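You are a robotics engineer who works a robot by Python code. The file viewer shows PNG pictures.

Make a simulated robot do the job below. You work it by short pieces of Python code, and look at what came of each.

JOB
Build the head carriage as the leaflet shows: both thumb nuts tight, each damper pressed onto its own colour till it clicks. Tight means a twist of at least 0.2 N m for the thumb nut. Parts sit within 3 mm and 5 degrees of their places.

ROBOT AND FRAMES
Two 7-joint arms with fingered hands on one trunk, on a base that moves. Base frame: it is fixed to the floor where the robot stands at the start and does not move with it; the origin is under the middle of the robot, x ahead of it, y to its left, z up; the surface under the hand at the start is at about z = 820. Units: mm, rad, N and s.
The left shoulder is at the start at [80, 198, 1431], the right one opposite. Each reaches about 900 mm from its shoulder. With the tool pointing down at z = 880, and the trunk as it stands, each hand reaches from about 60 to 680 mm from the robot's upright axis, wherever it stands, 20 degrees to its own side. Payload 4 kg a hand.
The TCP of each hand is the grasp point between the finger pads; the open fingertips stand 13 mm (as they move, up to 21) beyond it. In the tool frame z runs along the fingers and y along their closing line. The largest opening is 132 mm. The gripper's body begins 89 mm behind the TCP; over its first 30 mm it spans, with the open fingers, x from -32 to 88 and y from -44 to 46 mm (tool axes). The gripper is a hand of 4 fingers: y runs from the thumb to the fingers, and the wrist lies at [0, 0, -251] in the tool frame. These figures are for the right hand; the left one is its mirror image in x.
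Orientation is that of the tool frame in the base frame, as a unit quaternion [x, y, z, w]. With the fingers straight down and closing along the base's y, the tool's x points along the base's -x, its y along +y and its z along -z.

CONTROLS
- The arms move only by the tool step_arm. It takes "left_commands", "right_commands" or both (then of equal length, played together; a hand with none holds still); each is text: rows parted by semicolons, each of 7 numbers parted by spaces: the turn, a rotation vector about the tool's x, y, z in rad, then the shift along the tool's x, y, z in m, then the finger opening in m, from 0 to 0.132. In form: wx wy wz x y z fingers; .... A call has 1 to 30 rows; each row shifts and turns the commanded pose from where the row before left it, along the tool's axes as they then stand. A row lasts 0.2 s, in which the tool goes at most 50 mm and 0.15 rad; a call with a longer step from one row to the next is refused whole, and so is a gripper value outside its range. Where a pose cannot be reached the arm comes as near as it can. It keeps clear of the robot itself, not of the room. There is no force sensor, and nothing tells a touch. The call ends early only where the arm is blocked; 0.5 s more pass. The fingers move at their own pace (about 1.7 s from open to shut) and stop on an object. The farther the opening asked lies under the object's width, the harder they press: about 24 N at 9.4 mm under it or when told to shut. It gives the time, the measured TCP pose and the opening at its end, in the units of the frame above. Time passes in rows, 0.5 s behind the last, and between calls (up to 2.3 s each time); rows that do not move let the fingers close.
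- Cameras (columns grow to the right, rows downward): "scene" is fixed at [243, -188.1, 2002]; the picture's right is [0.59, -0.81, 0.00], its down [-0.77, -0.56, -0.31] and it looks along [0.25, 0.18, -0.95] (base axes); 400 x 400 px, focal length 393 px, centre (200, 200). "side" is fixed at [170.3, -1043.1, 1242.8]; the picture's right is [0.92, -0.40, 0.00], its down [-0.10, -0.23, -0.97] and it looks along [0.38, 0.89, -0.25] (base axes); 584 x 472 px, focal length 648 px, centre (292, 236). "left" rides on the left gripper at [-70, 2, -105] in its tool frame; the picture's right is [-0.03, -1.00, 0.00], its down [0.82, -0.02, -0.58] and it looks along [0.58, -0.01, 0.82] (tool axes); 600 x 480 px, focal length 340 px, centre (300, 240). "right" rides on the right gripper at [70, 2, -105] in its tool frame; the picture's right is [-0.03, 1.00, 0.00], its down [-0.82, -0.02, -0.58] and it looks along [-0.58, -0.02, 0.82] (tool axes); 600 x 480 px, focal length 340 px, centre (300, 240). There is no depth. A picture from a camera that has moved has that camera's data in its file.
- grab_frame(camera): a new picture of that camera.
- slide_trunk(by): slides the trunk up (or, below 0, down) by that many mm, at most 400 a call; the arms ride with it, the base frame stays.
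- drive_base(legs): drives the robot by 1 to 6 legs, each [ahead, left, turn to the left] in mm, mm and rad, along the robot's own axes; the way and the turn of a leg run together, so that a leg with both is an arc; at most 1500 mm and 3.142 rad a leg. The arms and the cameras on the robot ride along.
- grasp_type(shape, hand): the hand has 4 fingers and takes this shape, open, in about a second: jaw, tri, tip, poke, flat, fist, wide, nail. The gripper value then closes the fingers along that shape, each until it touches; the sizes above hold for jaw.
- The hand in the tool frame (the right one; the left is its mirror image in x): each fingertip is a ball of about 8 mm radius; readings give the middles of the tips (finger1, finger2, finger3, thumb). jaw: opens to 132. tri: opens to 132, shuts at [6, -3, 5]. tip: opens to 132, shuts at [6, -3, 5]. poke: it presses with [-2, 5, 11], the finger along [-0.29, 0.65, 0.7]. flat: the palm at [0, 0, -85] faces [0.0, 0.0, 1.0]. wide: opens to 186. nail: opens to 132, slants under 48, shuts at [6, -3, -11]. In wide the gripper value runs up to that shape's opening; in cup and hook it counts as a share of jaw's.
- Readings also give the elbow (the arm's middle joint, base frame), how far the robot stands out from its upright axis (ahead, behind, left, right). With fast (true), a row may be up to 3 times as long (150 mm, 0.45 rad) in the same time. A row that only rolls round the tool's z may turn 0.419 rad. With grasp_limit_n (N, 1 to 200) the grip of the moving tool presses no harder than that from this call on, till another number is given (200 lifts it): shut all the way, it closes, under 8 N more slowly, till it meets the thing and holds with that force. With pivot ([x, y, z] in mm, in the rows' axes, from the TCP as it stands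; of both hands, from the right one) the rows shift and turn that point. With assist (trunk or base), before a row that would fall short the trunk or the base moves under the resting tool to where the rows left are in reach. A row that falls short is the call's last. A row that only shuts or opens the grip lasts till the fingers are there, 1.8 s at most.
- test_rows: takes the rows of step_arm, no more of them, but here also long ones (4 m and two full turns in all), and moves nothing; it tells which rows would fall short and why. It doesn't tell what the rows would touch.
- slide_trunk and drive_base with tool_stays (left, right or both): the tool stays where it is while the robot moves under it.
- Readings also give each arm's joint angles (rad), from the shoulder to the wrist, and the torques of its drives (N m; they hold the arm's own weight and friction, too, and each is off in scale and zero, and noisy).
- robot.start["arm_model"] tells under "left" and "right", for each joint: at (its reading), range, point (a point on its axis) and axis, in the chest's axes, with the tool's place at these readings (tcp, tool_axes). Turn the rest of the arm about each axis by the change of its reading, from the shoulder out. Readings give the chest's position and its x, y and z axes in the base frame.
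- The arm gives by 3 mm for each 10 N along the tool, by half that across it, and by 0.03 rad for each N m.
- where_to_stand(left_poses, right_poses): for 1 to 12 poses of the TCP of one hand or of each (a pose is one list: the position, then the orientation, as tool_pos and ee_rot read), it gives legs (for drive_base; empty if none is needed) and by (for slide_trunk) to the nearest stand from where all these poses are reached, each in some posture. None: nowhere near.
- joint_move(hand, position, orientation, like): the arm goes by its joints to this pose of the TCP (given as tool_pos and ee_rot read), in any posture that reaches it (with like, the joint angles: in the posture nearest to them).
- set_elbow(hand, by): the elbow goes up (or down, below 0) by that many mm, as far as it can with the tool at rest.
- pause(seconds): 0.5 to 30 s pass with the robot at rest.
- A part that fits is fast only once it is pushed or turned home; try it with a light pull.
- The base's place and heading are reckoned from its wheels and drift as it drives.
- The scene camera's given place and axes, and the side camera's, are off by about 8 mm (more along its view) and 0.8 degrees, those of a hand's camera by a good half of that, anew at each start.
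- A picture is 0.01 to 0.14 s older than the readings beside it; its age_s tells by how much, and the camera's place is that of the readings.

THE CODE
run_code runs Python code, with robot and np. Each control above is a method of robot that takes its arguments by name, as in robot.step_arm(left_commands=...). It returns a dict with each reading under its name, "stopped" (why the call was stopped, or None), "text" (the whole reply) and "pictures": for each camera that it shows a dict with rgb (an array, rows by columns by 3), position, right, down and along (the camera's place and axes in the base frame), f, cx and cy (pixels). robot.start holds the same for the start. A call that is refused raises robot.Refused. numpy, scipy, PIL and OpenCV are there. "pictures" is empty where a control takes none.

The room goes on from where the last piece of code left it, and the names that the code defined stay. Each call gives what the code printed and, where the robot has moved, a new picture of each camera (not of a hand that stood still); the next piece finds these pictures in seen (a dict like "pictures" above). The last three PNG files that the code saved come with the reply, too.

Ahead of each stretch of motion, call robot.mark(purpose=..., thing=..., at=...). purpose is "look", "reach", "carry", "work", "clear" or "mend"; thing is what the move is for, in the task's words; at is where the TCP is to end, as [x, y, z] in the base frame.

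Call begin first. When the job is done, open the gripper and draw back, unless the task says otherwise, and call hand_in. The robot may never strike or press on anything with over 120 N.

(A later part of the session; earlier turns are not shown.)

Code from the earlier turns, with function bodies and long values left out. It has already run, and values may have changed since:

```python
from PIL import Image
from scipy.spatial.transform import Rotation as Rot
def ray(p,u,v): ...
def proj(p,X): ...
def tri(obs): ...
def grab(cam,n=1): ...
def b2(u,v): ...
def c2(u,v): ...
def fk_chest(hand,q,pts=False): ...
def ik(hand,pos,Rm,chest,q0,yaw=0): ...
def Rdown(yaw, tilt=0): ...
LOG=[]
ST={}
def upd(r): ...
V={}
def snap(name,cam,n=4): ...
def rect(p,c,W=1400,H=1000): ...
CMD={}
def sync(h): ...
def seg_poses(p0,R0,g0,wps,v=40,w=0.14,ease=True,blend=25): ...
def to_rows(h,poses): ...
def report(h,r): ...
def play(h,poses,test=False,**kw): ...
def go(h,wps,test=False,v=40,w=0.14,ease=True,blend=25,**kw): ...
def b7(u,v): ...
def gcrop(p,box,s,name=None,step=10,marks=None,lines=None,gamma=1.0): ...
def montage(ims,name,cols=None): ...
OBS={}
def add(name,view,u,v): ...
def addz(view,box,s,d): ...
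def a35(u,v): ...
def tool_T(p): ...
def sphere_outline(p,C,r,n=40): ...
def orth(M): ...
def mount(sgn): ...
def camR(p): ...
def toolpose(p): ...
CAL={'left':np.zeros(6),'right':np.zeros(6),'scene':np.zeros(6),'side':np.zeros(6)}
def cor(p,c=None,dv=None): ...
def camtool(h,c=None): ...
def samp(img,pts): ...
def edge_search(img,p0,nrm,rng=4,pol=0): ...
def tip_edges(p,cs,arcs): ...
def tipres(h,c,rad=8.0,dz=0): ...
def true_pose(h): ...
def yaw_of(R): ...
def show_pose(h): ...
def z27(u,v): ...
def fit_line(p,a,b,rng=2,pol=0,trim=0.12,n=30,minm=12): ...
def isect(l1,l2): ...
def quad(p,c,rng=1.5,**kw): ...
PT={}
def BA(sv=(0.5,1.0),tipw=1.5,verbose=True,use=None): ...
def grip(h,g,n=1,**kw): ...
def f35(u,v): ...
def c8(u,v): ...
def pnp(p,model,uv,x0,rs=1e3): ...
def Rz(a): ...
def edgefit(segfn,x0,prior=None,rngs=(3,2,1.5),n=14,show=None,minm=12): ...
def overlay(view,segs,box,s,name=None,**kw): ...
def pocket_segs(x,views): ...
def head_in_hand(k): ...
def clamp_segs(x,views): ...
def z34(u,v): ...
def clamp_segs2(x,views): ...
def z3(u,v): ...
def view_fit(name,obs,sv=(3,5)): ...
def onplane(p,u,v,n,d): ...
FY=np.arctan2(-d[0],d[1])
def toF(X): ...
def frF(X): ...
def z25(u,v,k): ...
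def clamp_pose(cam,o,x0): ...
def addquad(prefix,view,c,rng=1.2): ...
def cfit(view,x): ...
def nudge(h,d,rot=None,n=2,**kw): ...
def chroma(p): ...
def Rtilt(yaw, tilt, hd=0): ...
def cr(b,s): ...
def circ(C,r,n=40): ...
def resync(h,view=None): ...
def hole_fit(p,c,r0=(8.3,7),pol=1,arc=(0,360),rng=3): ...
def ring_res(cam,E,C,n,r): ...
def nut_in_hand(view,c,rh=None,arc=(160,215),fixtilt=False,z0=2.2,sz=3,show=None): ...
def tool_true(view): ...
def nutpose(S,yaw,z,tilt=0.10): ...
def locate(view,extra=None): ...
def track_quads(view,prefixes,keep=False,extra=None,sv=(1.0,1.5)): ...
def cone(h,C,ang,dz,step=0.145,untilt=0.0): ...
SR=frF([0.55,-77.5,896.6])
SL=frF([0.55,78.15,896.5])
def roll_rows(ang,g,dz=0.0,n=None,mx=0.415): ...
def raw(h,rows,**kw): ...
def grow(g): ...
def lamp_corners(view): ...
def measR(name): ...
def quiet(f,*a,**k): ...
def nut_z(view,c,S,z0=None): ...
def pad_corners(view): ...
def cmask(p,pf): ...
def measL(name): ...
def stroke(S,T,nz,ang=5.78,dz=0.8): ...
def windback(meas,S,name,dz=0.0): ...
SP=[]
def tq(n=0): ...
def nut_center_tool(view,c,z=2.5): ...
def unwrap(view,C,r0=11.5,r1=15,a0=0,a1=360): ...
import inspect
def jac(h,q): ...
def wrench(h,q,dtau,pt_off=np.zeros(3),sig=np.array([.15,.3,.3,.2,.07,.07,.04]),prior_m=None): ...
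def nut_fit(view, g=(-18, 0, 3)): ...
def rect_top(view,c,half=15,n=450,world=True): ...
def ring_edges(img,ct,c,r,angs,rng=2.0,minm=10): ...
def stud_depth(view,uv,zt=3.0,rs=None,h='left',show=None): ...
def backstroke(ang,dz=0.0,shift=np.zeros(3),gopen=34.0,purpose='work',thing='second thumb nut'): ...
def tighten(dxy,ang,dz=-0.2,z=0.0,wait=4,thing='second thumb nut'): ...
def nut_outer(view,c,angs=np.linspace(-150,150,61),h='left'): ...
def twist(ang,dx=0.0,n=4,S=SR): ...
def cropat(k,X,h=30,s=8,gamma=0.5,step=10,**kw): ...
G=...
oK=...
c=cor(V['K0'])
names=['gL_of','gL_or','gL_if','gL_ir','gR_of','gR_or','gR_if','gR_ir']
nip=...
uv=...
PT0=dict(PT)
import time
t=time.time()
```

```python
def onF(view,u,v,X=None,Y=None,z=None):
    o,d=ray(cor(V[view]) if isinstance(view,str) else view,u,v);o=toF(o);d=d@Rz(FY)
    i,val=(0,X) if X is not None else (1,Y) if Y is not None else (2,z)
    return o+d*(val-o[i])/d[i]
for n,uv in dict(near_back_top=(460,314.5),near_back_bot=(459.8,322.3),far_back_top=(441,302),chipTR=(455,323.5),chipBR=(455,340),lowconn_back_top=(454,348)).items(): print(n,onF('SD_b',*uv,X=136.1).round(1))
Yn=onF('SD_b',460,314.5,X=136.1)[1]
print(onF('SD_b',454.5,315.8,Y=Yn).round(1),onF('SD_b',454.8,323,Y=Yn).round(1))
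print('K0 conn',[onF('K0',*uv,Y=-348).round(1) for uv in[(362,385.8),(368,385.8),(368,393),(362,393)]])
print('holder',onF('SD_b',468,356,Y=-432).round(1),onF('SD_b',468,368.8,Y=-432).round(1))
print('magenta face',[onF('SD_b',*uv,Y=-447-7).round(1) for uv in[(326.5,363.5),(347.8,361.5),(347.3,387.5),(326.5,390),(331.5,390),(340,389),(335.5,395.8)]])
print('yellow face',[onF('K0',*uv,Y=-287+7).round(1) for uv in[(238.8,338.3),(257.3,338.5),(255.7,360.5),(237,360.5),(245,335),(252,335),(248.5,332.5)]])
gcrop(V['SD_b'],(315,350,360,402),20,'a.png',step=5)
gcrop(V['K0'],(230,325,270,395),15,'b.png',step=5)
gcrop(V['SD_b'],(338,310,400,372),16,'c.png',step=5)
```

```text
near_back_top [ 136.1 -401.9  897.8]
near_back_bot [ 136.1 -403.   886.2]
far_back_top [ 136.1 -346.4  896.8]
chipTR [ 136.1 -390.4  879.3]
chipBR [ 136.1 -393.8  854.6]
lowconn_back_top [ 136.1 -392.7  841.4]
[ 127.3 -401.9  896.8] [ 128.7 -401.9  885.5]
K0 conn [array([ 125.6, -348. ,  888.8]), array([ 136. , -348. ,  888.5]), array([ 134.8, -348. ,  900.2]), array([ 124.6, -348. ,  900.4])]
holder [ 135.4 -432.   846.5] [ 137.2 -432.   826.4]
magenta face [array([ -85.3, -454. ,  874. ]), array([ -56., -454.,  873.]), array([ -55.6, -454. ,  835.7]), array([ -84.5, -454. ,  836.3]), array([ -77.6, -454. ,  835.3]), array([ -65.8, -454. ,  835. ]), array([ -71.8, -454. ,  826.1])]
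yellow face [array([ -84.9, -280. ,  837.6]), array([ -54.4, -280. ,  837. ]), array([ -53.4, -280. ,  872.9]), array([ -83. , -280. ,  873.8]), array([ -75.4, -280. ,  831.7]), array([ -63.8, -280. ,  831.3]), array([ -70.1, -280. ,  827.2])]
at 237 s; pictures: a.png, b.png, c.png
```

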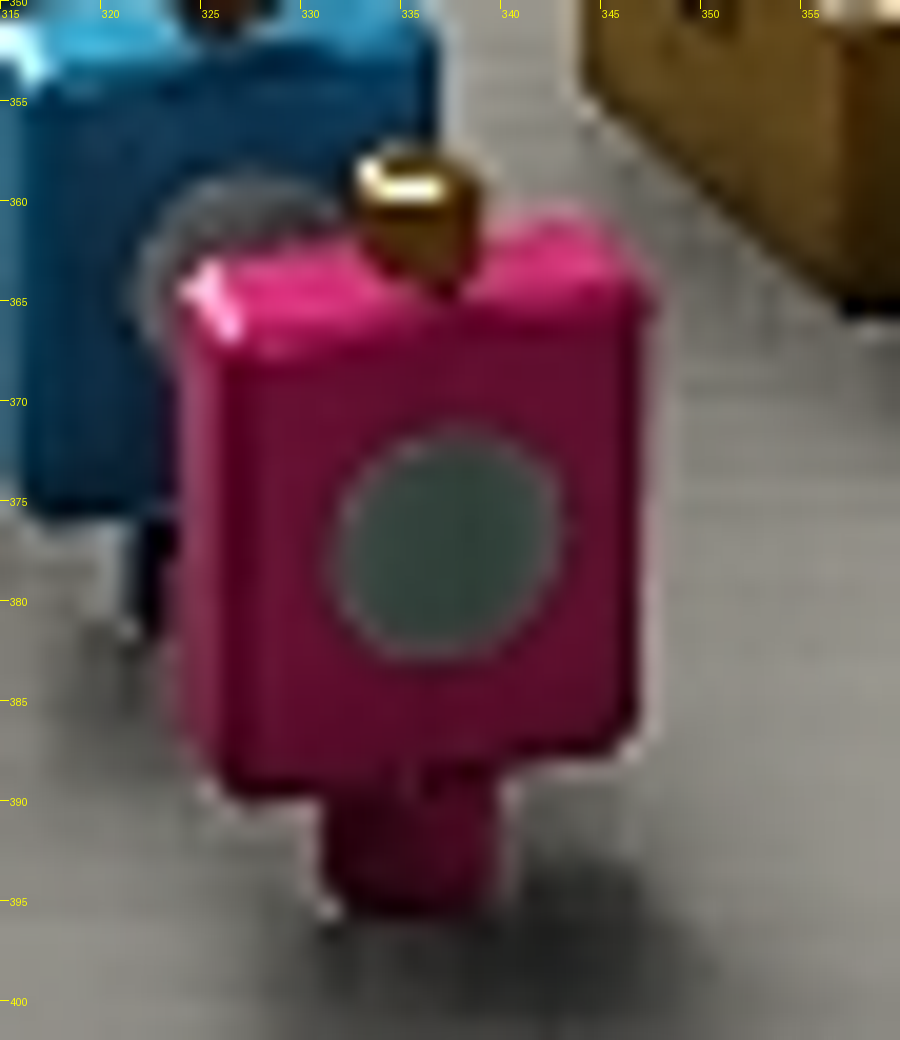

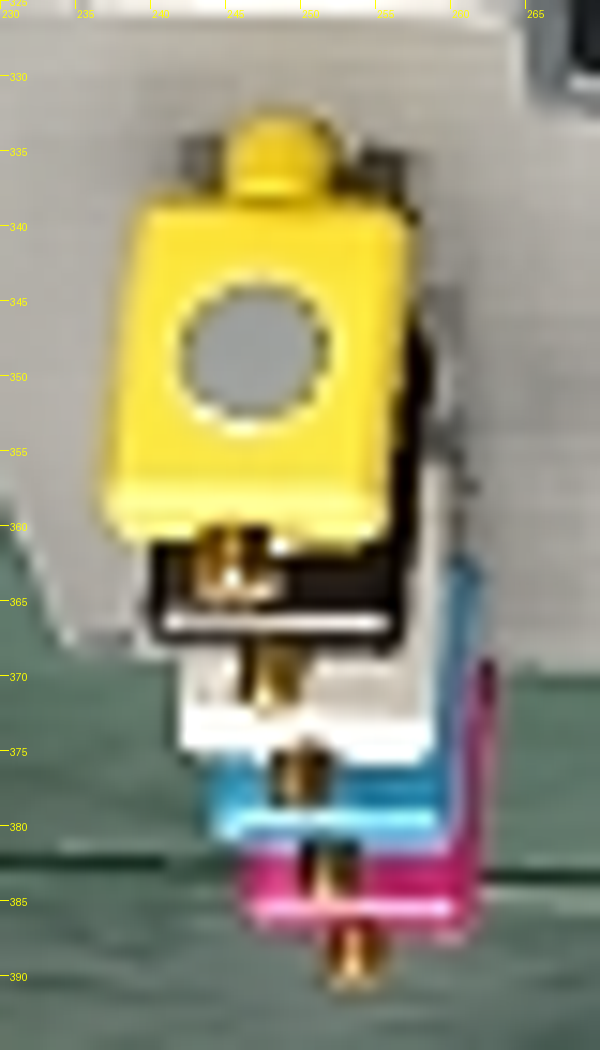

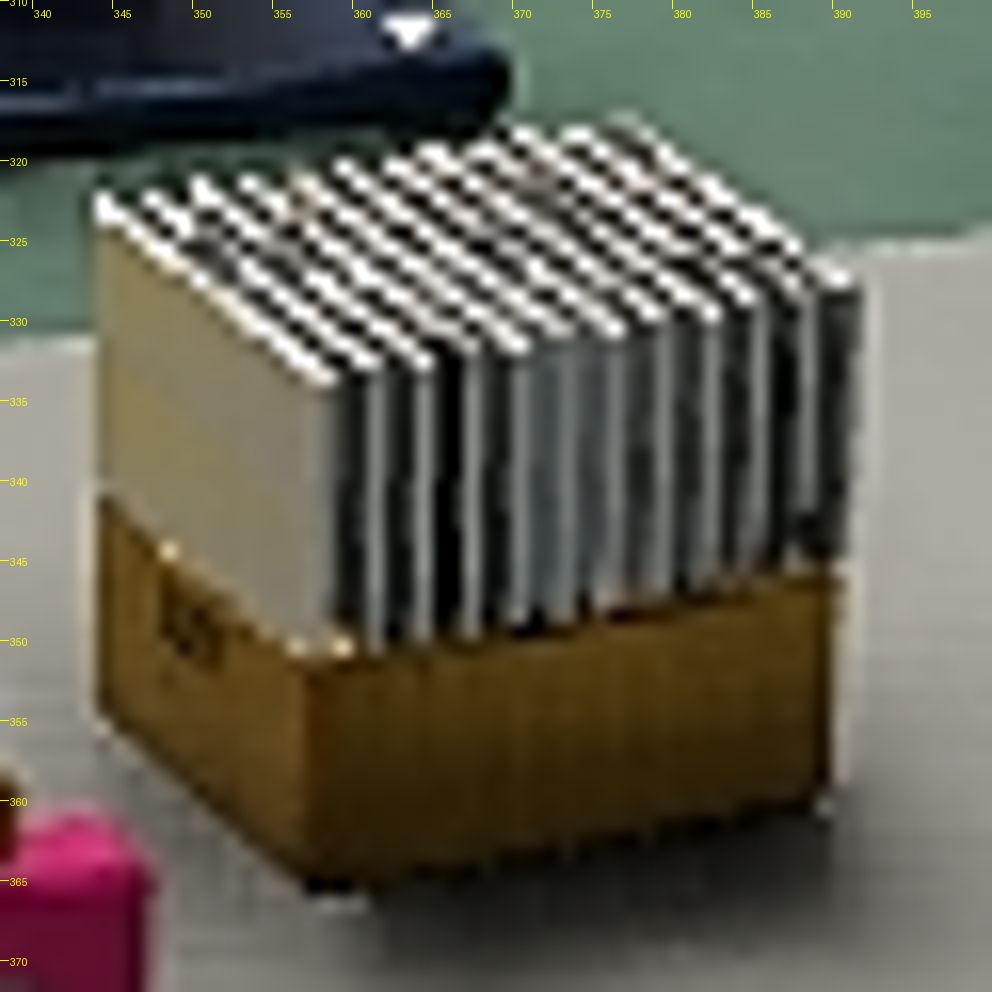

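```python
resync('right');print(CMD['right'])
YAW=np.pi/2+FY;RW=Rdown(YAW)
pre=frF([132,-378.2,975])
p,R,g=CMD['right']
ps=seg_poses(p,R,g,[(pre,RW,110.0)],40,0.14)
play('right',ps,test=True)
ch=np.array(ST['chest position'])
for n,X in dict(board=[132,-378,897],slot=[49.5,0,927],slot_hi=[49.5,0,985],d_ye=[-70,-305,870],d_mg=[-70,-465,870],sp_bk=[0,21,925],sp_wh=[0,-58,925],lamp=[15,-375,865],pocket=[0,-145,895]).items():
    q,e=ik('right',frF(X),RW,ch,np.array(ST['right_joint angles']));print(n,q.round(2),round(e,2),(fk_chest('right',q,True)[2][3]+ch).round(0))
```

```text
[array([ 743.86, -629.31, 1081.94]), array([[-1.,  0., -0.],
       [ 0.,  1.,  0.],
       [ 0.,  0., -1.]]), 132.0]
every row is in reach
right fingertips at the last pose, as now bent (base frame): [[652.0, -329.0, 973.0], [656.0, -293.0, 972.0], [803.0, -312.0, 973.0], [799.0, -347.0, 973.0]]
12 rows
board [ 0.41  0.34 -0.23  1.71  2.3   2.3  -1.13] 0.0 [ 448. -201. 1107.]
slot [-0.57  0.32 -0.18  1.78  2.17  2.49 -0.29] 0.0 [ 440.  -97. 1107.]
slot_hi [-0.57  0.07  0.42  1.55  1.91  2.8  -0.55] 0.0 [ 449.  -91. 1129.]
d_ye [ 0.35 -0.29 -0.26  2.29  2.39  2.17 -0.98] 0.0 [ 248. -121. 1105.]
d_mg [ 0.93 -0.04 -0.25  2.09  2.33  2.25 -1.61] 0.0 [ 333. -139. 1089.]
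sp_bk [-0.69  0.25 -0.17  1.86  2.15  2.52 -0.19] 0.0 [ 416.  -99. 1101.]
sp_wh [-0.53  0.08 -0.15  2.03  2.09  2.59 -0.41] 0.0 [ 381. -136. 1091.]
lamp [ 0.51  0.02 -0.25  2.01  2.35  2.23 -1.18] 0.0 [ 345. -155. 1088.]
pocket [-0.28 -0.04 -0.2   2.12  2.23  2.4  -0.5 ] 0.0 [ 336. -159. 1089.]
at 237 s; pictures: scene, side
```

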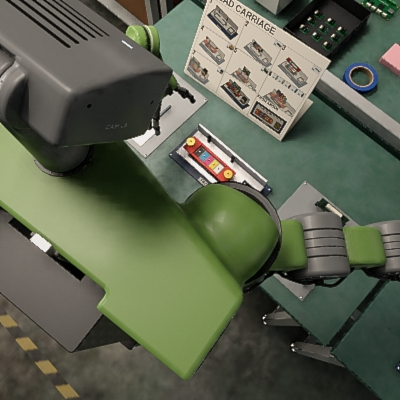

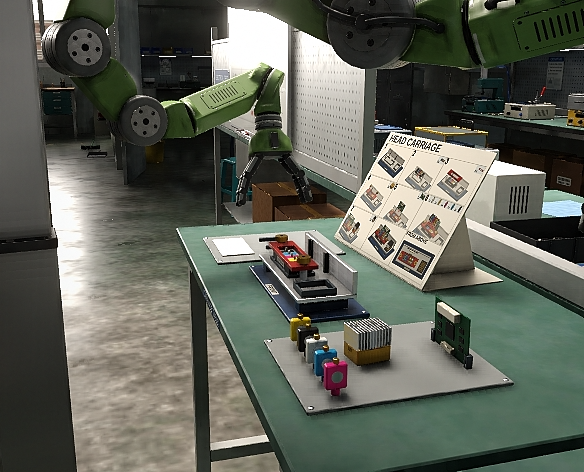

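```python
for i,L in enumerate(LOG):
    if L.get('stopped'):
        for M in LOG[i-1:i+2]: print(M['clock'],M['stopped'],M['left_tool_pos'],M['left_ee_rot'],M['left_joint angles'],M['left_elbow'],M['chest position'],M['robot x, y, heading'],M['left_gripper_width'])
        q=np.array(L['left_joint angles']);T,O,pts=fk_chest('left',q,True);print(np.array(pts).round(0),T.round(0))
for n,X in dict(d_ye=[-70,-305,870],d_mg=[-70,-465,870]).items():
    q,e=ik('right',frF(X),RW,ch,np.array(ST['right_joint angles']));T,O,pts=fk_chest('right',q,True);print(n,np.array(pts).round(0),T.round(0))
print(sorted([(round(np.hypot(L['left_elbow'][0]-L['chest position'][0],L['left_elbow'][1]-L['chest position'][1])),L['clock']) for L in LOG if 'left_elbow' in L])[:10])
Image.fromarray(V['SD_b']['rgb']).resize((1168,944)).save('a.png')
```

```text
9.3 None [588.9, 336.4, 847.5] [0.055, 0.998, -0.002, -0.002] [0.391, -0.661, 0.813, 1.412, 2.531, 1.904, -2.681] [305.1, 223.1, 1138.0] [268.0, 39.2, 1430.2] [261.2, 44.3, -0.003] 121.7
10.6 stopped in row 5 (left hand): the arm was blocked (arm near the robot's body); the commanded pose is now the measured one [591.9, 319.4, 899.9] [0.055, 0.999, 0.0, -0.002] [0.326, -0.714, 0.859, 1.571, 2.409, 2.128, -2.737] [301.3, 223.6, 1140.1] [269.2, 38.3, 1431.0] [261.2, 44.3, -0.003] 120.7
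13.1 None [639.9, 69.5, 929.0] [0.058, 0.998, -0.001, 0.003] [-0.517, -0.419, 0.817, 1.436, 2.295, 2.309, -2.016] [370.3, 222.3, 1136.4] [269.3, 39.1, 1429.8] [261.2, 44.3, -0.003] 120.7
[[  77.  200.  100.]
 [  77.  200.   -0.]
 [ -27.  165. -127.]
 [  30.  183. -288.]
 [ 127.  216. -309.]
 [ 321.  282. -279.]
 [ 321.  282. -349.]] [ 321.  281. -530.]
d_ye [[  77. -195.  101.]
 [  77. -195.    1.]
 [  33. -179. -161.]
 [ -21. -160. -323.]
 [  75. -195. -342.]
 [ 268. -264. -306.]
 [ 268. -264. -376.]] [ 268. -264. -558.]
d_mg [[  77. -195.  101.]
 [  77. -195.    1.]
 [  73. -190. -167.]
 [  65. -178. -338.]
 [ 127. -261. -352.]
 [ 248. -423. -306.]
 [ 248. -423. -376.]] [ 248. -423. -558.]
[(184, 7.3), (188, 9.3), (188, 10.6), (199, 6.5), (201, 53.8), (201, 96.2), (202, 108.6), (203, 66.2), (203, 78.8), (203, 87.8)]
at 237 s; pictures: a.png
```

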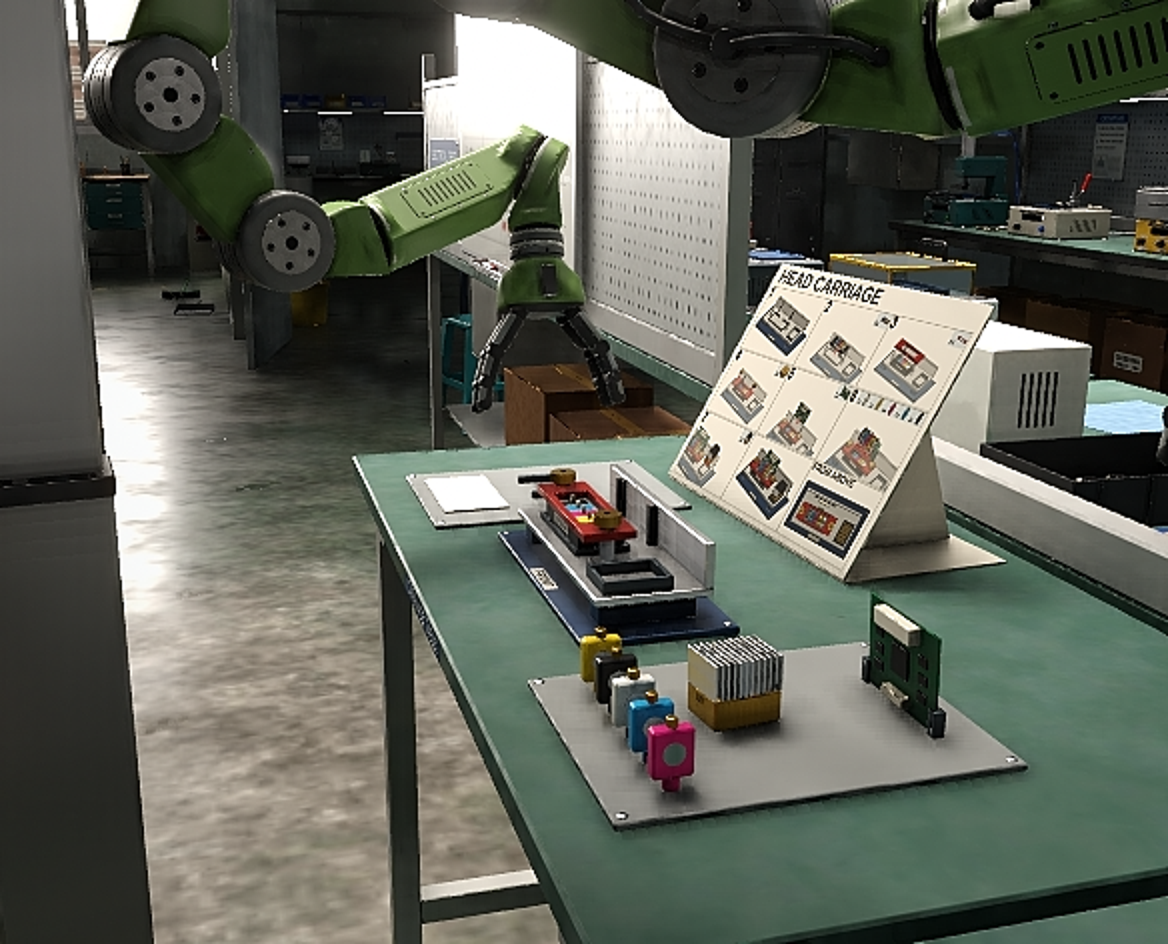

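```python
robot.mark(purpose='reach',thing='board',at=[float(x) for x in pre])
r=upd(robot.drive_base(legs=[[-100,0,0]],tool_stays='left'));print(r['text'])
snap('K1','left');snap('R0','right');snap('SD_c','side');V['SD_c']['cam']='side';snap('SC_c','scene');V['SC_c']['cam']='scene'
print(true_pose('left')[0],tool_true('K0')[0],toolpose(V['K0'])[0])
montage([Image.fromarray(V[k]['rgb']) for k in('K0','K1')],'a.png')
```

```text
clock: 239.4
left_tool_pos: [674.1, 230.9, 964.2]
left_ee_rot: [-0.654, 0.741, -0.098, -0.116]
left_gripper_width: 132.2
left_shape: tri
left_fingertips: [[-18.9, 73.5, 6.5], [17.4, 74.2, 4.4], [18.0, -74.1, 6.5], [-19.8, -73.4, 6.1]]
left_joint angles: [0.161, -0.009, 0.707, 1.159, 2.468, 2.501, -1.166]
left_joint torques: [0.22, 11.65, 11.67, 7.13, 0.18, 0.35, 0.01]
left_elbow: [382.9, 261.2, 1152.4]
right_tool_pos: [646.2, -629.1, 1082.7]
right_ee_rot: [0.002, 1.0, 0.001, -0.001]
right_gripper_width: 131.8
right_shape: jaw
right_fingertips: [[18.3, 74.3, 5.4], [-17.9, 73.9, 5.4], [-17.1, -73.6, 5.6], [17.9, -74.0, 5.6]]
right_joint angles: [0.869, 1.162, -0.213, 0.883, 2.29, 2.318, -0.15]
right_joint torques: [0.44, 23.93, 20.06, 7.77, -0.13, 0.18, -0.26]
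right_elbow: [446.3, -392.6, 1291.1]
trunk travel left (down, up): [-837.0, 3.0]
robot x, y, heading: [167.0, 40.4, -0.006]
stands out: [590.0, 275.0, 320.0, 752.0]
chest position: [172.1, 39.4, 1427.3]
chest axes: [[1.0, -0.0045, -0.003], [0.0045, 1.0, 0.0014], [0.003, -0.0014, 1.0]]
[673.17 230.94 965.13] [669.55 231.8  964.21] [669.77 231.09 964.59]
at 239 s; pictures: scene, right, left, side, a.png
```

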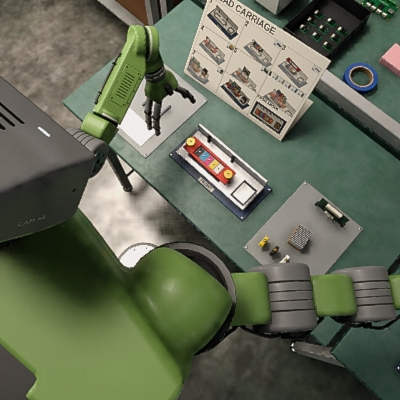

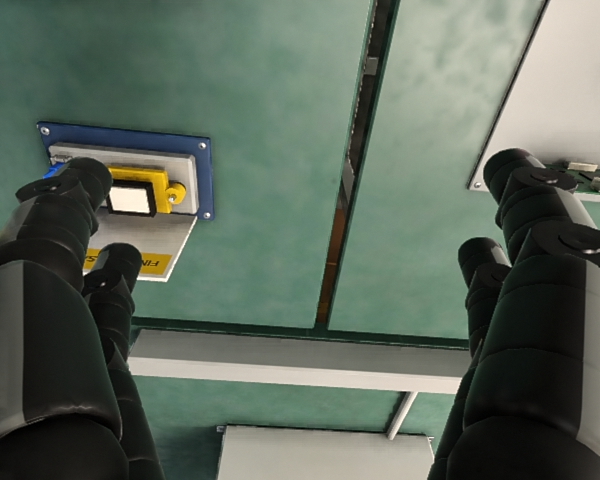

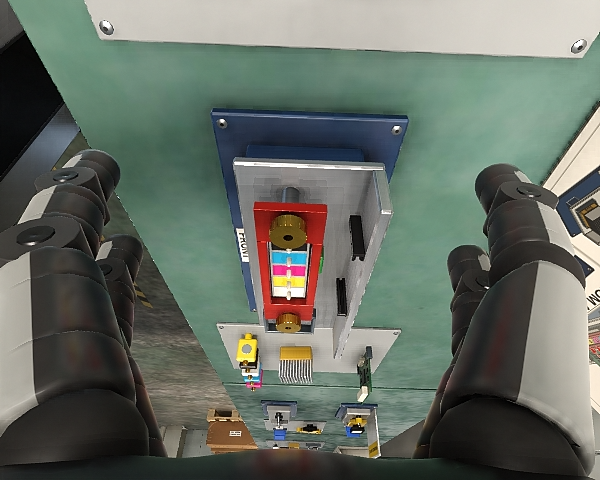

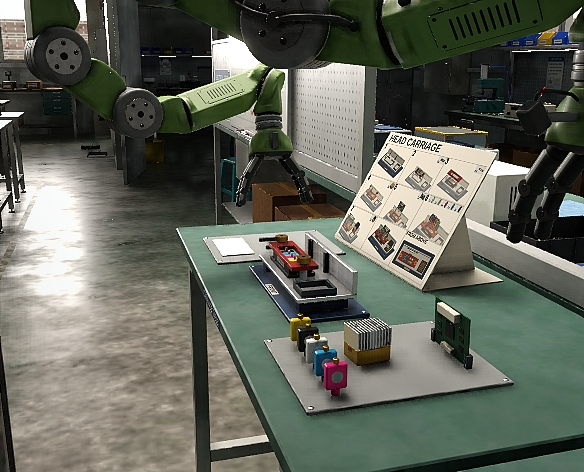

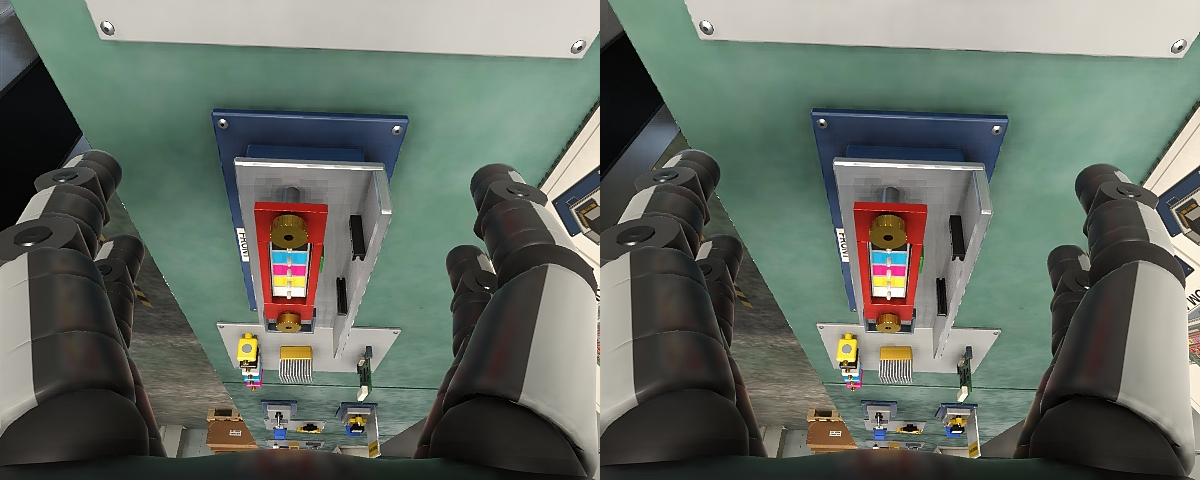

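```python
import cv2
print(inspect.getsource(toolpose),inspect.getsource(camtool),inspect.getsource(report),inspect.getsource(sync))
def tmatch(v0,v1,uv,h=7,s=10,guess=None):
    a=V[v0]['rgb'].astype(np.float32);b=V[v1]['rgb'].astype(np.float32)
    g=uv if guess is None else guess
    ta=cv2.getRectSubPix(a,(2*h+1,2*h+1),(uv[0]-0.5,uv[1]-0.5));tb=cv2.getRectSubPix(b,(2*(h+s)+1,2*(h+s)+1),(g[0]-0.5,g[1]-0.5))
    m=cv2.matchTemplate(tb,ta,cv2.TM_CCOEFF_NORMED);j,i=np.unravel_index(m.argmax(),m.shape)
    if not(0<i<2*s and 0<j<2*s): return None,0
    dx=0.5*(m[j,i-1]-m[j,i+1])/(m[j,i-1]-2*m[j,i]+m[j,i+1]);dy=0.5*(m[j-1,i]-m[j+1,i])/(m[j-1,i]-2*m[j,i]+m[j+1,i])
    return (g[0]+i-s+dx,g[1]+j-s+dy),m[j,i]
KP=['fx_screwFL','fx_screwBL','trL_screwFR','trL_screwBR','nutLtop','nutRtop','gL_of','gL_or','gR_of','trR_screwFL','trR_screwBL']
def regK(view,sv=(3,5),names=KP,mins=0.9):
    o={}
    for k in names:
        uv,sc=tmatch('K0',view,proj(cor(V['K0']),PT[k]))
        if sc>mins:o[k]=uv
    V[view]['dv']=view_fit(view,o,sv=sv);return o
o=regK('K1',sv=(10,15));print(len(o))
print(tool_true('K1')[0]-toolpose(V['K1'])[0])
```

```text
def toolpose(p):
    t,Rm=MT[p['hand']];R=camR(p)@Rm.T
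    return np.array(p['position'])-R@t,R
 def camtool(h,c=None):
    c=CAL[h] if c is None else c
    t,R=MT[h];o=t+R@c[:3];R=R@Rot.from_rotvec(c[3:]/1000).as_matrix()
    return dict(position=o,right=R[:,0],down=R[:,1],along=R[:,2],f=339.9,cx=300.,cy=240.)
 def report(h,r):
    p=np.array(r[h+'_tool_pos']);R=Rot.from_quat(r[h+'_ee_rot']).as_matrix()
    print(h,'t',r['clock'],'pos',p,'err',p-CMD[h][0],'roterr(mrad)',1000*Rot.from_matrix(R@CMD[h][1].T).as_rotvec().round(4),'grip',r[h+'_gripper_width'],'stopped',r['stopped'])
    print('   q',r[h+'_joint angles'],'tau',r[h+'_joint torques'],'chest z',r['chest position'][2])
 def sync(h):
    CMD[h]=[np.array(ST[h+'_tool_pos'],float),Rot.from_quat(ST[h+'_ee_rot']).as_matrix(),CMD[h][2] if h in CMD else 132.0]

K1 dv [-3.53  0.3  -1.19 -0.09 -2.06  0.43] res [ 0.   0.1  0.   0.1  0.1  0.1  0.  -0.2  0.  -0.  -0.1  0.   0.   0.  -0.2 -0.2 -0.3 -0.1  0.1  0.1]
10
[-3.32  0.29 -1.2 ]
at 239 s; pictures: none, as the robot has not moved
```

```python
ODO=np.array([-3.3,0.3,0.0])
def grab(cam,n=1):
    acc=None
    for i in range(n):
        r=robot.grab_frame(camera=cam); p=r['pictures'][cam]
        a=p['rgb'].astype(float); acc=a if acc is None else acc+a
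    p=dict(p); p['rgb']=np.clip(acc/n+0.5,0,255).astype(np.uint8)
    if cam in('left','right'): p['position']=np.array(p['position'],float)+ODO;p['hand']=cam
    else: p['cam']=cam
    return p
def true_pose(h): return toolpose(grab(h,1))
def report(h,r):
    p=np.array(r[h+'_tool_pos'])+ODO;R=Rot.from_quat(r[h+'_ee_rot']).as_matrix()
    print(h,'t',r['clock'],'F',toF(p).round(1),'errF',((p-CMD[h][0])@Rz(FY)).round(1),'roterr(mrad)',1000*Rot.from_matrix(R@CMD[h][1].T).as_rotvec().round(4),'grip',r[h+'_gripper_width'],'stopped',r['stopped'])
    print('   q',r[h+'_joint angles'],'tau',r[h+'_joint torques'],'elbow',r[h+'_elbow'],'chest',r['chest position'])
def sync(h):
    CMD[h]=[np.array(ST[h+'_tool_pos'],float)+ODO,Rot.from_quat(ST[h+'_ee_rot']).as_matrix(),CMD[h][2] if h in CMD else 132.0]
def showF(h,view=None):
    T,R=true_pose(h) if view is None else tool_true(view)
    print(h,'TCP F',toF(T).round(2),'errF',((T-CMD[h][0])@Rz(FY)).round(2),'rot vs RW (F axes, mrad)',(1000*Rot.from_matrix(R@RW.T).as_rotvec()@Rz(FY)).round(1));return T,R
for k in('K1','R0'): V[k]['position']=np.array(V[k]['position'])+ODO
V['K1']['dv'][:3]-=ODO
resync('right');resync('left')
p,R,g=CMD['right']
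ps=seg_poses(p,R,g,[(pre,RW,110.0)],40,0.14)
robot.mark(purpose='reach',thing='board',at=[float(x) for x in pre])
r=play('right',ps)
snap('R1','right');showF('right');snap('K2','left');snap('SD_d','side')
Image.fromarray(V['R1']['rgb']).resize((1200,960),Image.BICUBIC).save('a.png')
```

```text
right t 242.3 F [ 130.8 -377.5  975.8] errF [-1.2  0.7  0.8] roterr(mrad) [-0.2 -2.8  0.7] grip 108.4 stopped None
   q [0.326, 0.597, -0.086, 1.403, 2.189, 2.463, -1.164] tau [-0.34, 18.25, 17.17, 6.41, 0.04, 0.23, -0.2] elbow [443.5, -226.4, 1159.5] chest [172.8, 41.1, 1427.7]
right TCP F [ 131.22 -376.8   975.44] errF [-0.78  1.4   0.44] rot vs RW (F axes, mrad) [ 3.4 -0.6  1.9]
at 242 s; pictures: scene, right, side, a.png
```

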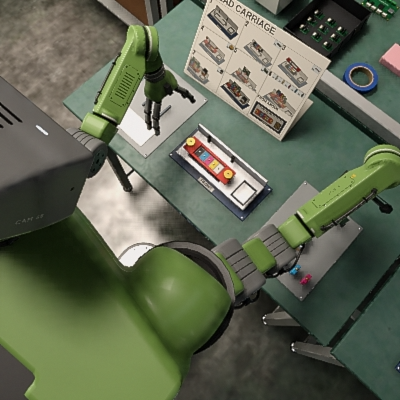

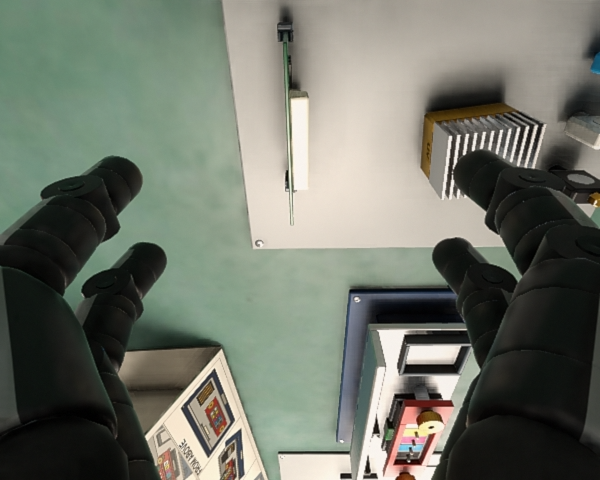

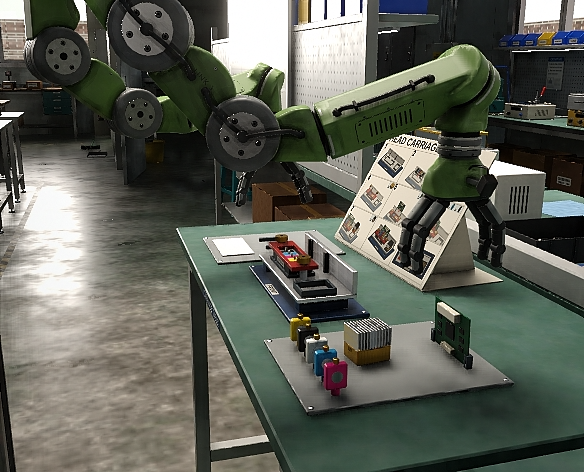

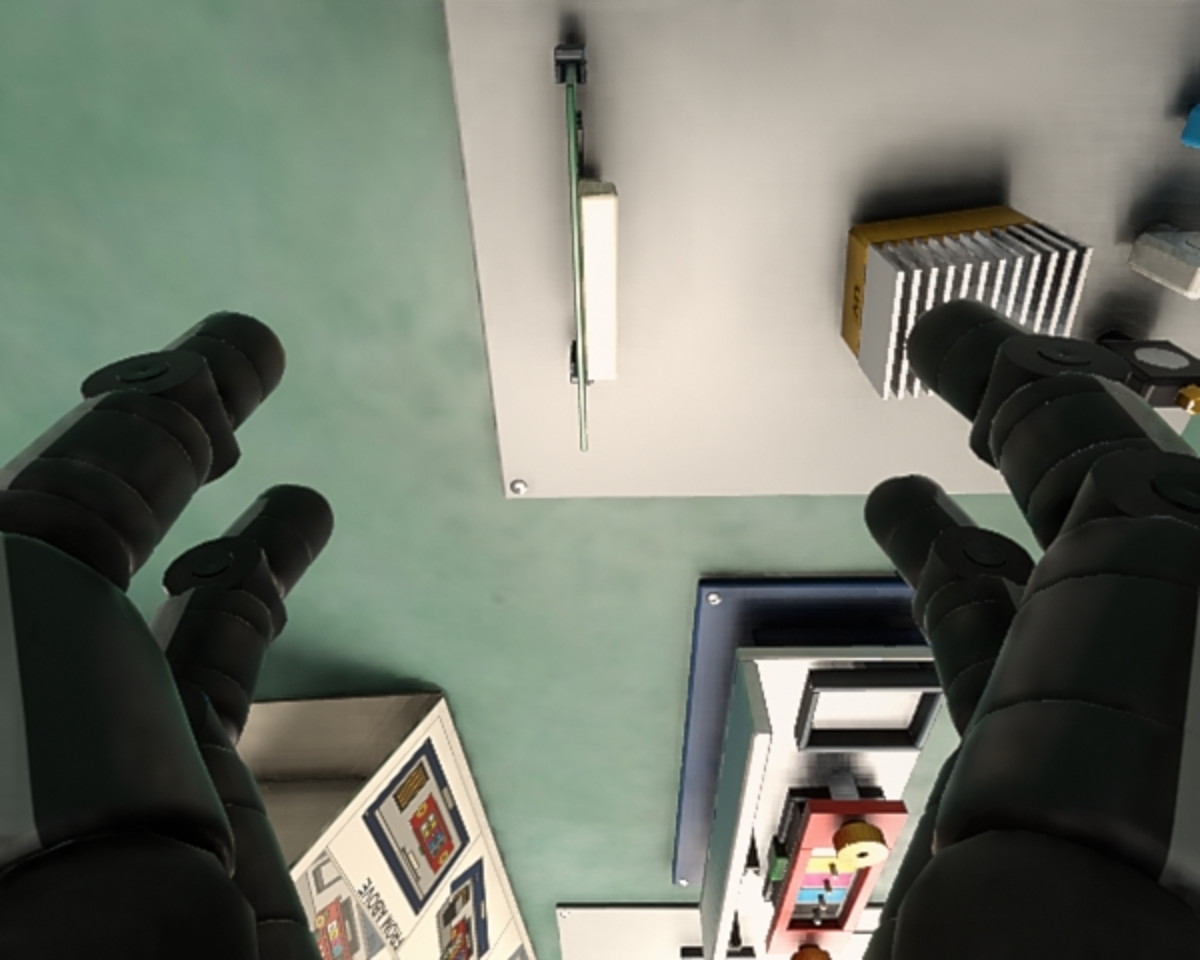

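```python
names=['trR_screwBL','fx_screwBR','fx_screwBL','trL_screwBR','nutRtop','bd_TL','bd_TR','nip_bk','lp_BL','gR_of']
c=cor(V['R1']);uv=proj(c,np.array([PT[n] for n in names]));print(uv.round(1))
montage([gcrop(V['R1'],(int(u)-12,int(v)-12,int(u)+12,int(v)+12),14,step=5,marks=[(u,v)]) for u,v in uv],'a.png',4)
gcrop(V['R1'],(410,90,560,210),9,'b.png')
gcrop(V['R1'],(265,10,325,235),6,'c.png')
```

```text
[[259.3 245.5]
 [356.9 300. ]
 [340.3 440.4]
 [281.8 458.3]
 [430.1 427.6]
 [291.4 227.5]
 [284.1  47.2]
 [595.1 204.8]
 [398.2 376.5]
 [379.2 433.5]]
at 242 s; pictures: a.png, b.png, c.png
```

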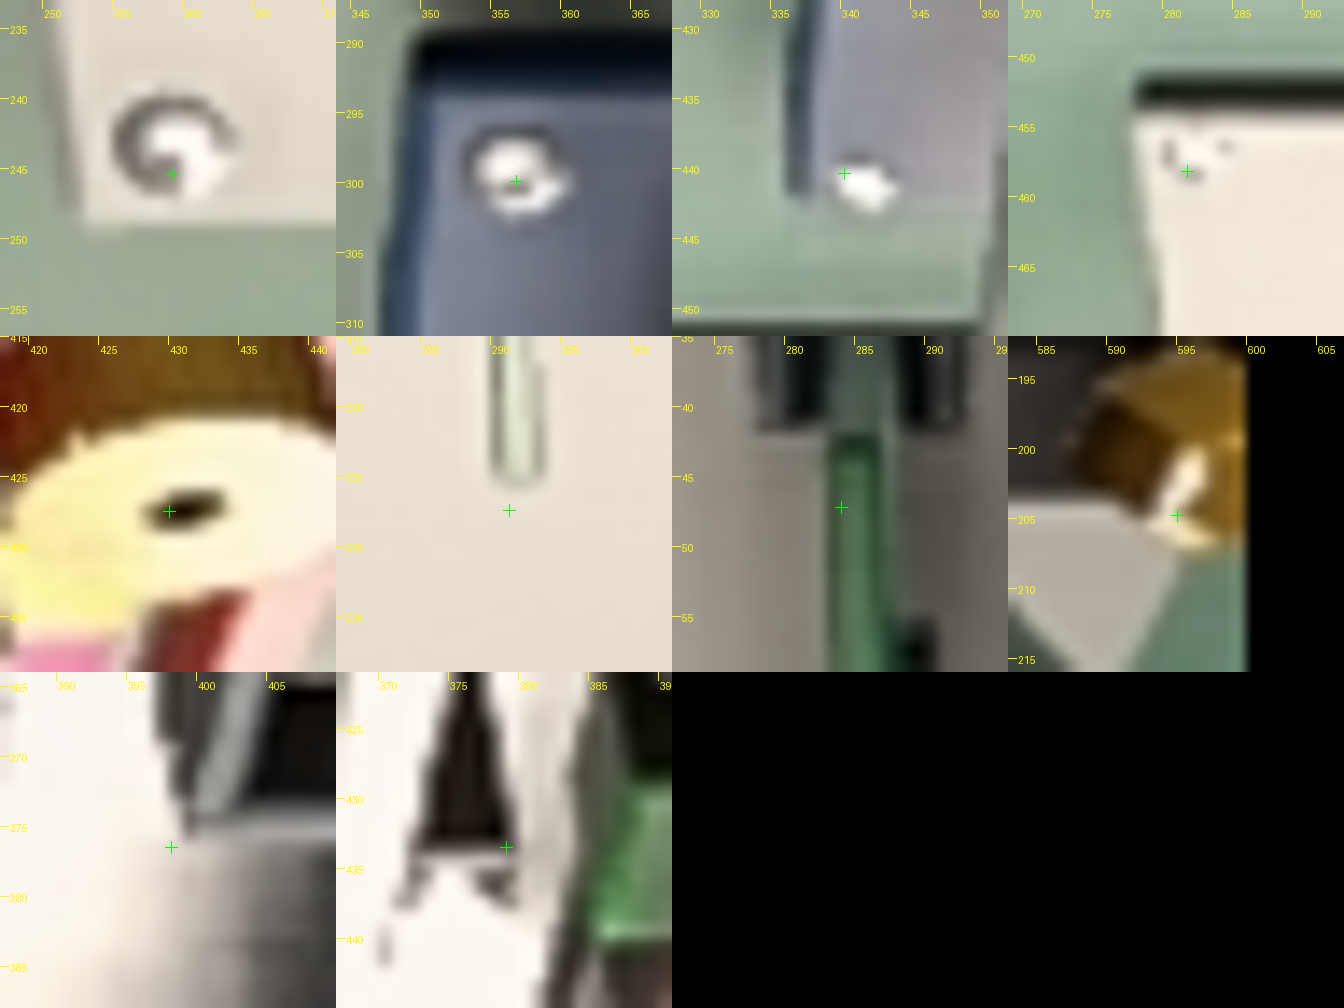

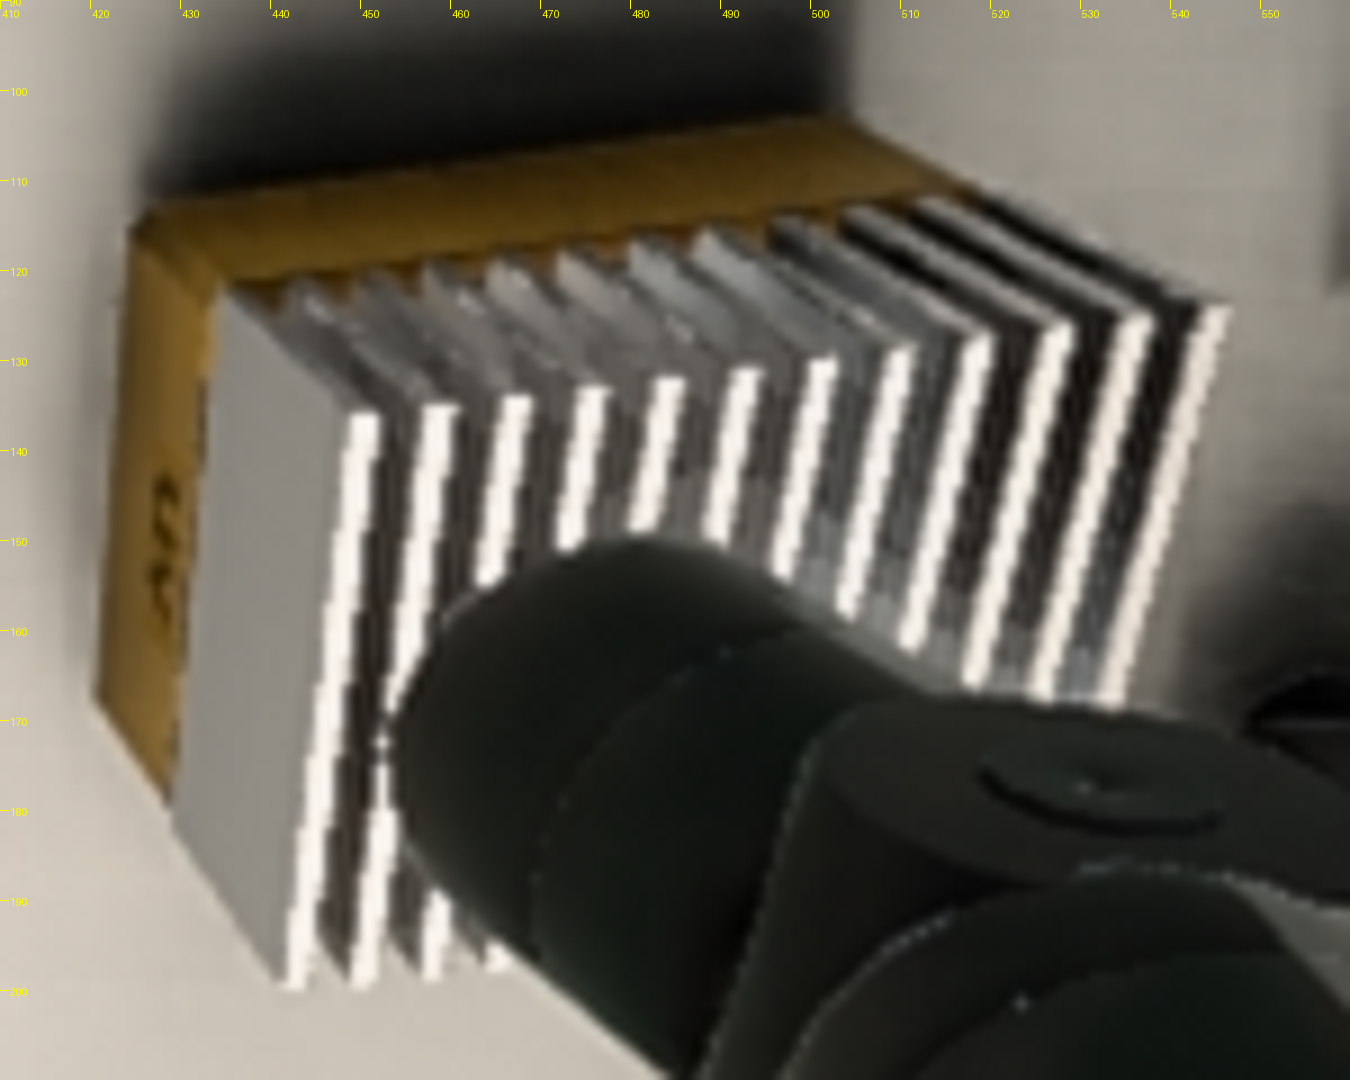

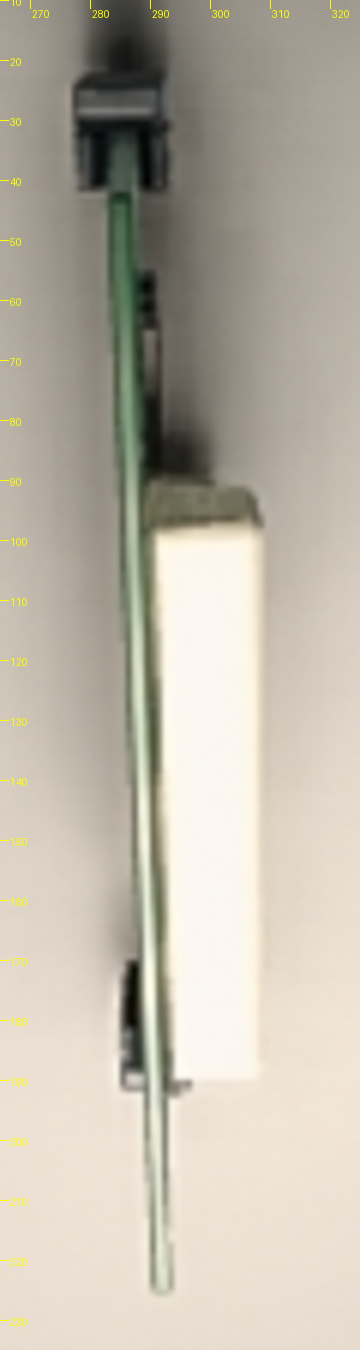

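```python
for k,uv in dict(trR_screwBL=(258.6,245.0),fx_screwBR=(356.9,300.4),fx_screwBL=(341.8,441.3),trL_screwBR=(282.3,458.2),nutRtop=(431.2,427.4),bd_TL=(292.0,225.5),bd_TR=(285.1,43.0),lp_BL=(399.2,375.7),gR_of=(379.8,434.5),la_BR=(448.3,135.5),la_FR=(546.8,124.0),la_BL=(441.8,200.0)).items(): add(k,'R1',*uv)
for k,uv in dict(la_FL=(344.0,322.5),la_FR=(358.0,333.6),la_BR=(391.7,327.3),la_BL=(377.8,317.3)).items(): add(k,'SD_b',*uv)
OBS.pop('la_FL')
for k in('la_BR','la_FR','la_BL'): PT[k]=tri([(cor(V[v]),*uv) for v,uv in OBS[k].items()])[0]
PT0=dict(PT)
BA(sv=(0.7,1.4))
for k in PT:
    if k.startswith(('gL_of','gR_of','nut','nip','bd','la','trR')): print(k,toF(PT[k]).round(1),(PT[k]-PT0[k]).round(1))
print([onF('R1',*uv,z=897.5).round(1) for uv in[(291,97.5),(308.5,97),(308,189.5),(293.5,189.5)]])
showF('right','R1')
```

```text
left [  1.83   0.14  -4.85   0.82  -3.87 -11.01] +- [0.28 0.48 0.63 1.16 1.35 1.  ]
right [ 1.02  0.84  1.36  2.82 -1.13 -4.05] +- [0.54 0.55 0.72 2.16 2.73 1.9 ]
scene [ 3.61  4.95 -5.27 -5.99 -1.37 -0.91] +- [4.27 4.99 2.38 3.89 3.33 1.62]
side [ -6.91   0.39 -17.54  -5.96   1.16  -6.25] +- [1.82 2.32 2.38 1.69 1.37 2.55]
tip [ 8.31 -0.16] cost 116.45751662615106
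L0 22 rms 0.27 [-0.58  0.64 -0.38  1.14  0.24 -0.32] []
L1 17 rms 0.19 [ 0.33 -0.05  0.44 -0.41  0.1  -0.03] []
S0 21 rms 0.19 None []
L10 13 rms 0.35 [-0.27  0.08  0.48 -0.07  0.17  0.61] []
L11 10 rms 0.23 [ 0.67 -0.23 -0.81  0.45 -0.92  0.46] []
L2 13 rms 0.10 [-0.19 -0.67  1.24 -0.39  0.15  0.04] []
L9 26 rms 0.34 [-0.26  0.73 -0.14  0.94  0.19  0.1 ] [('h3_yeFR', [0.1, -1.4])]
L3 12 rms 0.07 [ 0.53  0.12 -0.05  0.04 -0.18 -0.9 ] []
L5 3 rms 0.23 [ 0.11 -0.47 -0.81 -0.58 -0.1  -0.64] []
D0 11 rms 0.25 None []
L30 4 rms 0.13 [ 0.03 -1.06  0.35 -0.71  0.02 -0.64] []
L31 4 rms 0.14 [ 0.35  0.15 -0.19  0.41 -0.11  0.08] []
K0 21 rms 0.20 [-0.29  0.86 -0.43 -0.27  0.45  0.87] []
L16 21 rms 0.20 [ 0.5   0.45  0.38  0.55  0.07 -0.52] []
SD_b 19 rms 0.26 None []
R1 12 rms 0.22 [ 0.32  0.28 -0.31 -0.04 -0.22 -0.22] []
L14 2 rms 0.03 [ 0.07  0.   -0.11  0.15 -0.13 -0.12] []
L6 3 rms 0.08 [-0.16  0.02 -0.01  0.03  0.12  0.15] []
L26 8 rms 0.13 [ 0.39  0.2  -0.45  0.13 -0.31  0.04] []
L27 7 rms 0.15 [-0.84 -0.13  0.12  0.07  0.28  0.96] []
L20 13 rms 0.14 [ 0.05 -0.22  0.26 -0.17 -0.06 -0.27] []
L19 17 rms 0.18 [ 0.74  0.72  0.02 -0.47  0.05  0.56] []
L15 2 rms 0.08 [-0.64 -0.47  0.01 -0.1   0.25 -0.53] []
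L22 4 rms 0.14 [ 0.43 -0.49  0.16 -0.56 -0.38  0.59] []
L17 12 rms 0.16 [ 0.17 -0.31  0.09 -0.1  -0.17 -0.34] []
L28 6 rms 0.10 [-0.33 -0.97 -0.08 -0.34  0.18  0.02] []
L29 7 rms 0.16 [-0.17  0.17 -0.06  0.05  0.04 -0.05] []
L21 1 rms 0.06 [-0.49  0.19 -0.23  0.11  0.52  0.2 ] []
L40 4 rms 0.27 [-0.34  0.41  0.66  0.27  0.02  0.19] []
trR_screwFL [-112.4 -262.2  826.3] [-0.3 -0.5  0. ]
trR_screwFR [-113.1 -475.5  826.3] [-0.4 -1.   0.1]
trR_screwBR [ 170.4 -475.4  826.6] [ 0.1 -1.2  0.2]
trR_screwBL [ 171.4 -261.6  826.5] [ 0.6 -0.7  0. ]
nut1 [ 95.6 342.7 840. ] [ 0.1  0.1 -0. ]
nut2 [107.6 253.3 840.1] [ 0.1 -0.   0. ]
nutLtop [  0.7  80.1 902.4] [-0.   0.1  0.1]
nutRtop [  0.2 -77.4 901.9] [-0.1 -0.7 -0.1]
gL_of [ 50.2  54.2 896.6] [0. 0. 0.]
gR_of [ 49.9 -53.8 897.3] [0.  0.1 0.3]
bd_TL [ 136.9 -329.9  900.5] [-0.1 -1.4  0.2]
bd_TR [ 136.6 -429.2  901.1] [-0.4 -1.3  0.4]
nip_ye [ -70.2 -288.4  876.6] [-0.3 -0.7  0.2]
nip_bk [ -70.  -328.   876.1] [-0.3 -0.7  0.2]
nip_wh [ -70.  -367.9  875.7] [-0.3 -0.8  0.2]
nip_cy [ -70.1 -408.   875.7] [-0.3 -0.9  0.2]
nip_mg [ -70.2 -447.9  875.7] [-0.3 -1.   0.3]
la_BR [  42.5 -377.1  877.8] [ 0.9  0.  -0.4]
la_FR [ -13.3 -382.8  877.4] [ 0.5  0.5 -0.4]
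la_BL [  37.5 -334.2  878.4] [ 0.4  0.6 -0.1]
[array([ 134.8, -404.9,  897.5]), array([ 126. , -405. ,  897.5]), array([ 126.7, -353.2,  897.5]), array([ 135.3, -353.4,  897.5])]
right TCP F [ 131.55 -376.48  975.13] errF [-0.45  1.72  0.13] rot vs RW (F axes, mrad) [ 3.3 -0.8  1.6]
at 242 s; pictures: none, as the robot has not moved
```

```python
errR=np.array([-0.5,1.3,0.2])
def cmdF(X,err=None): return frF(np.array(X,float)-(errR if err is None else err))
Rc=Rot.from_rotvec(Rz(FY)@np.array([-0.002,0.001,-0.001])).as_matrix()@RW
tg=cmdF([131.9,-379.5,897.0])
p,R,g=CMD['right']
ps=seg_poses(p,R,g,[(tg+[0,0,22],Rc,32.0,16),(tg,Rc,30.0,9)],20,0.14)
robot.mark(purpose='reach',thing='board',at=[float(x) for x in frF([131.9,-379.5,897.0])])
r=play('right',ps)
snap('R2','right');showF('right');snap('K3','left');snap('SD_e','side')
gcrop(V['R2'],(150,0,450,340),3,'a.png',step=20)
gcrop(V['K3'],(330,330,410,430),9,'b.png')
```

```text
right t 244.9 F [ 129.9 -379.2  898.1] errF [-2.5  1.6  1.3] roterr(mrad) [ 1.7 -4.1  4.5] grip 29.0 stopped None
   q [0.33, 0.607, -0.173, 1.25, 2.443, 2.07, -0.915] tau [-0.59, 18.41, 16.37, 6.43, 0.06, 0.3, -0.15] elbow [434.4, -220.3, 1154.5] chest [172.9, 41.0, 1427.6]
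right TCP F [ 128.49 -378.67  898.23] errF [-3.91  2.13  1.43] rot vs RW (F axes, mrad) [ 3.2 -1.5  2.3]
at 245 s; pictures: scene, right, side, a.png, b.png
```

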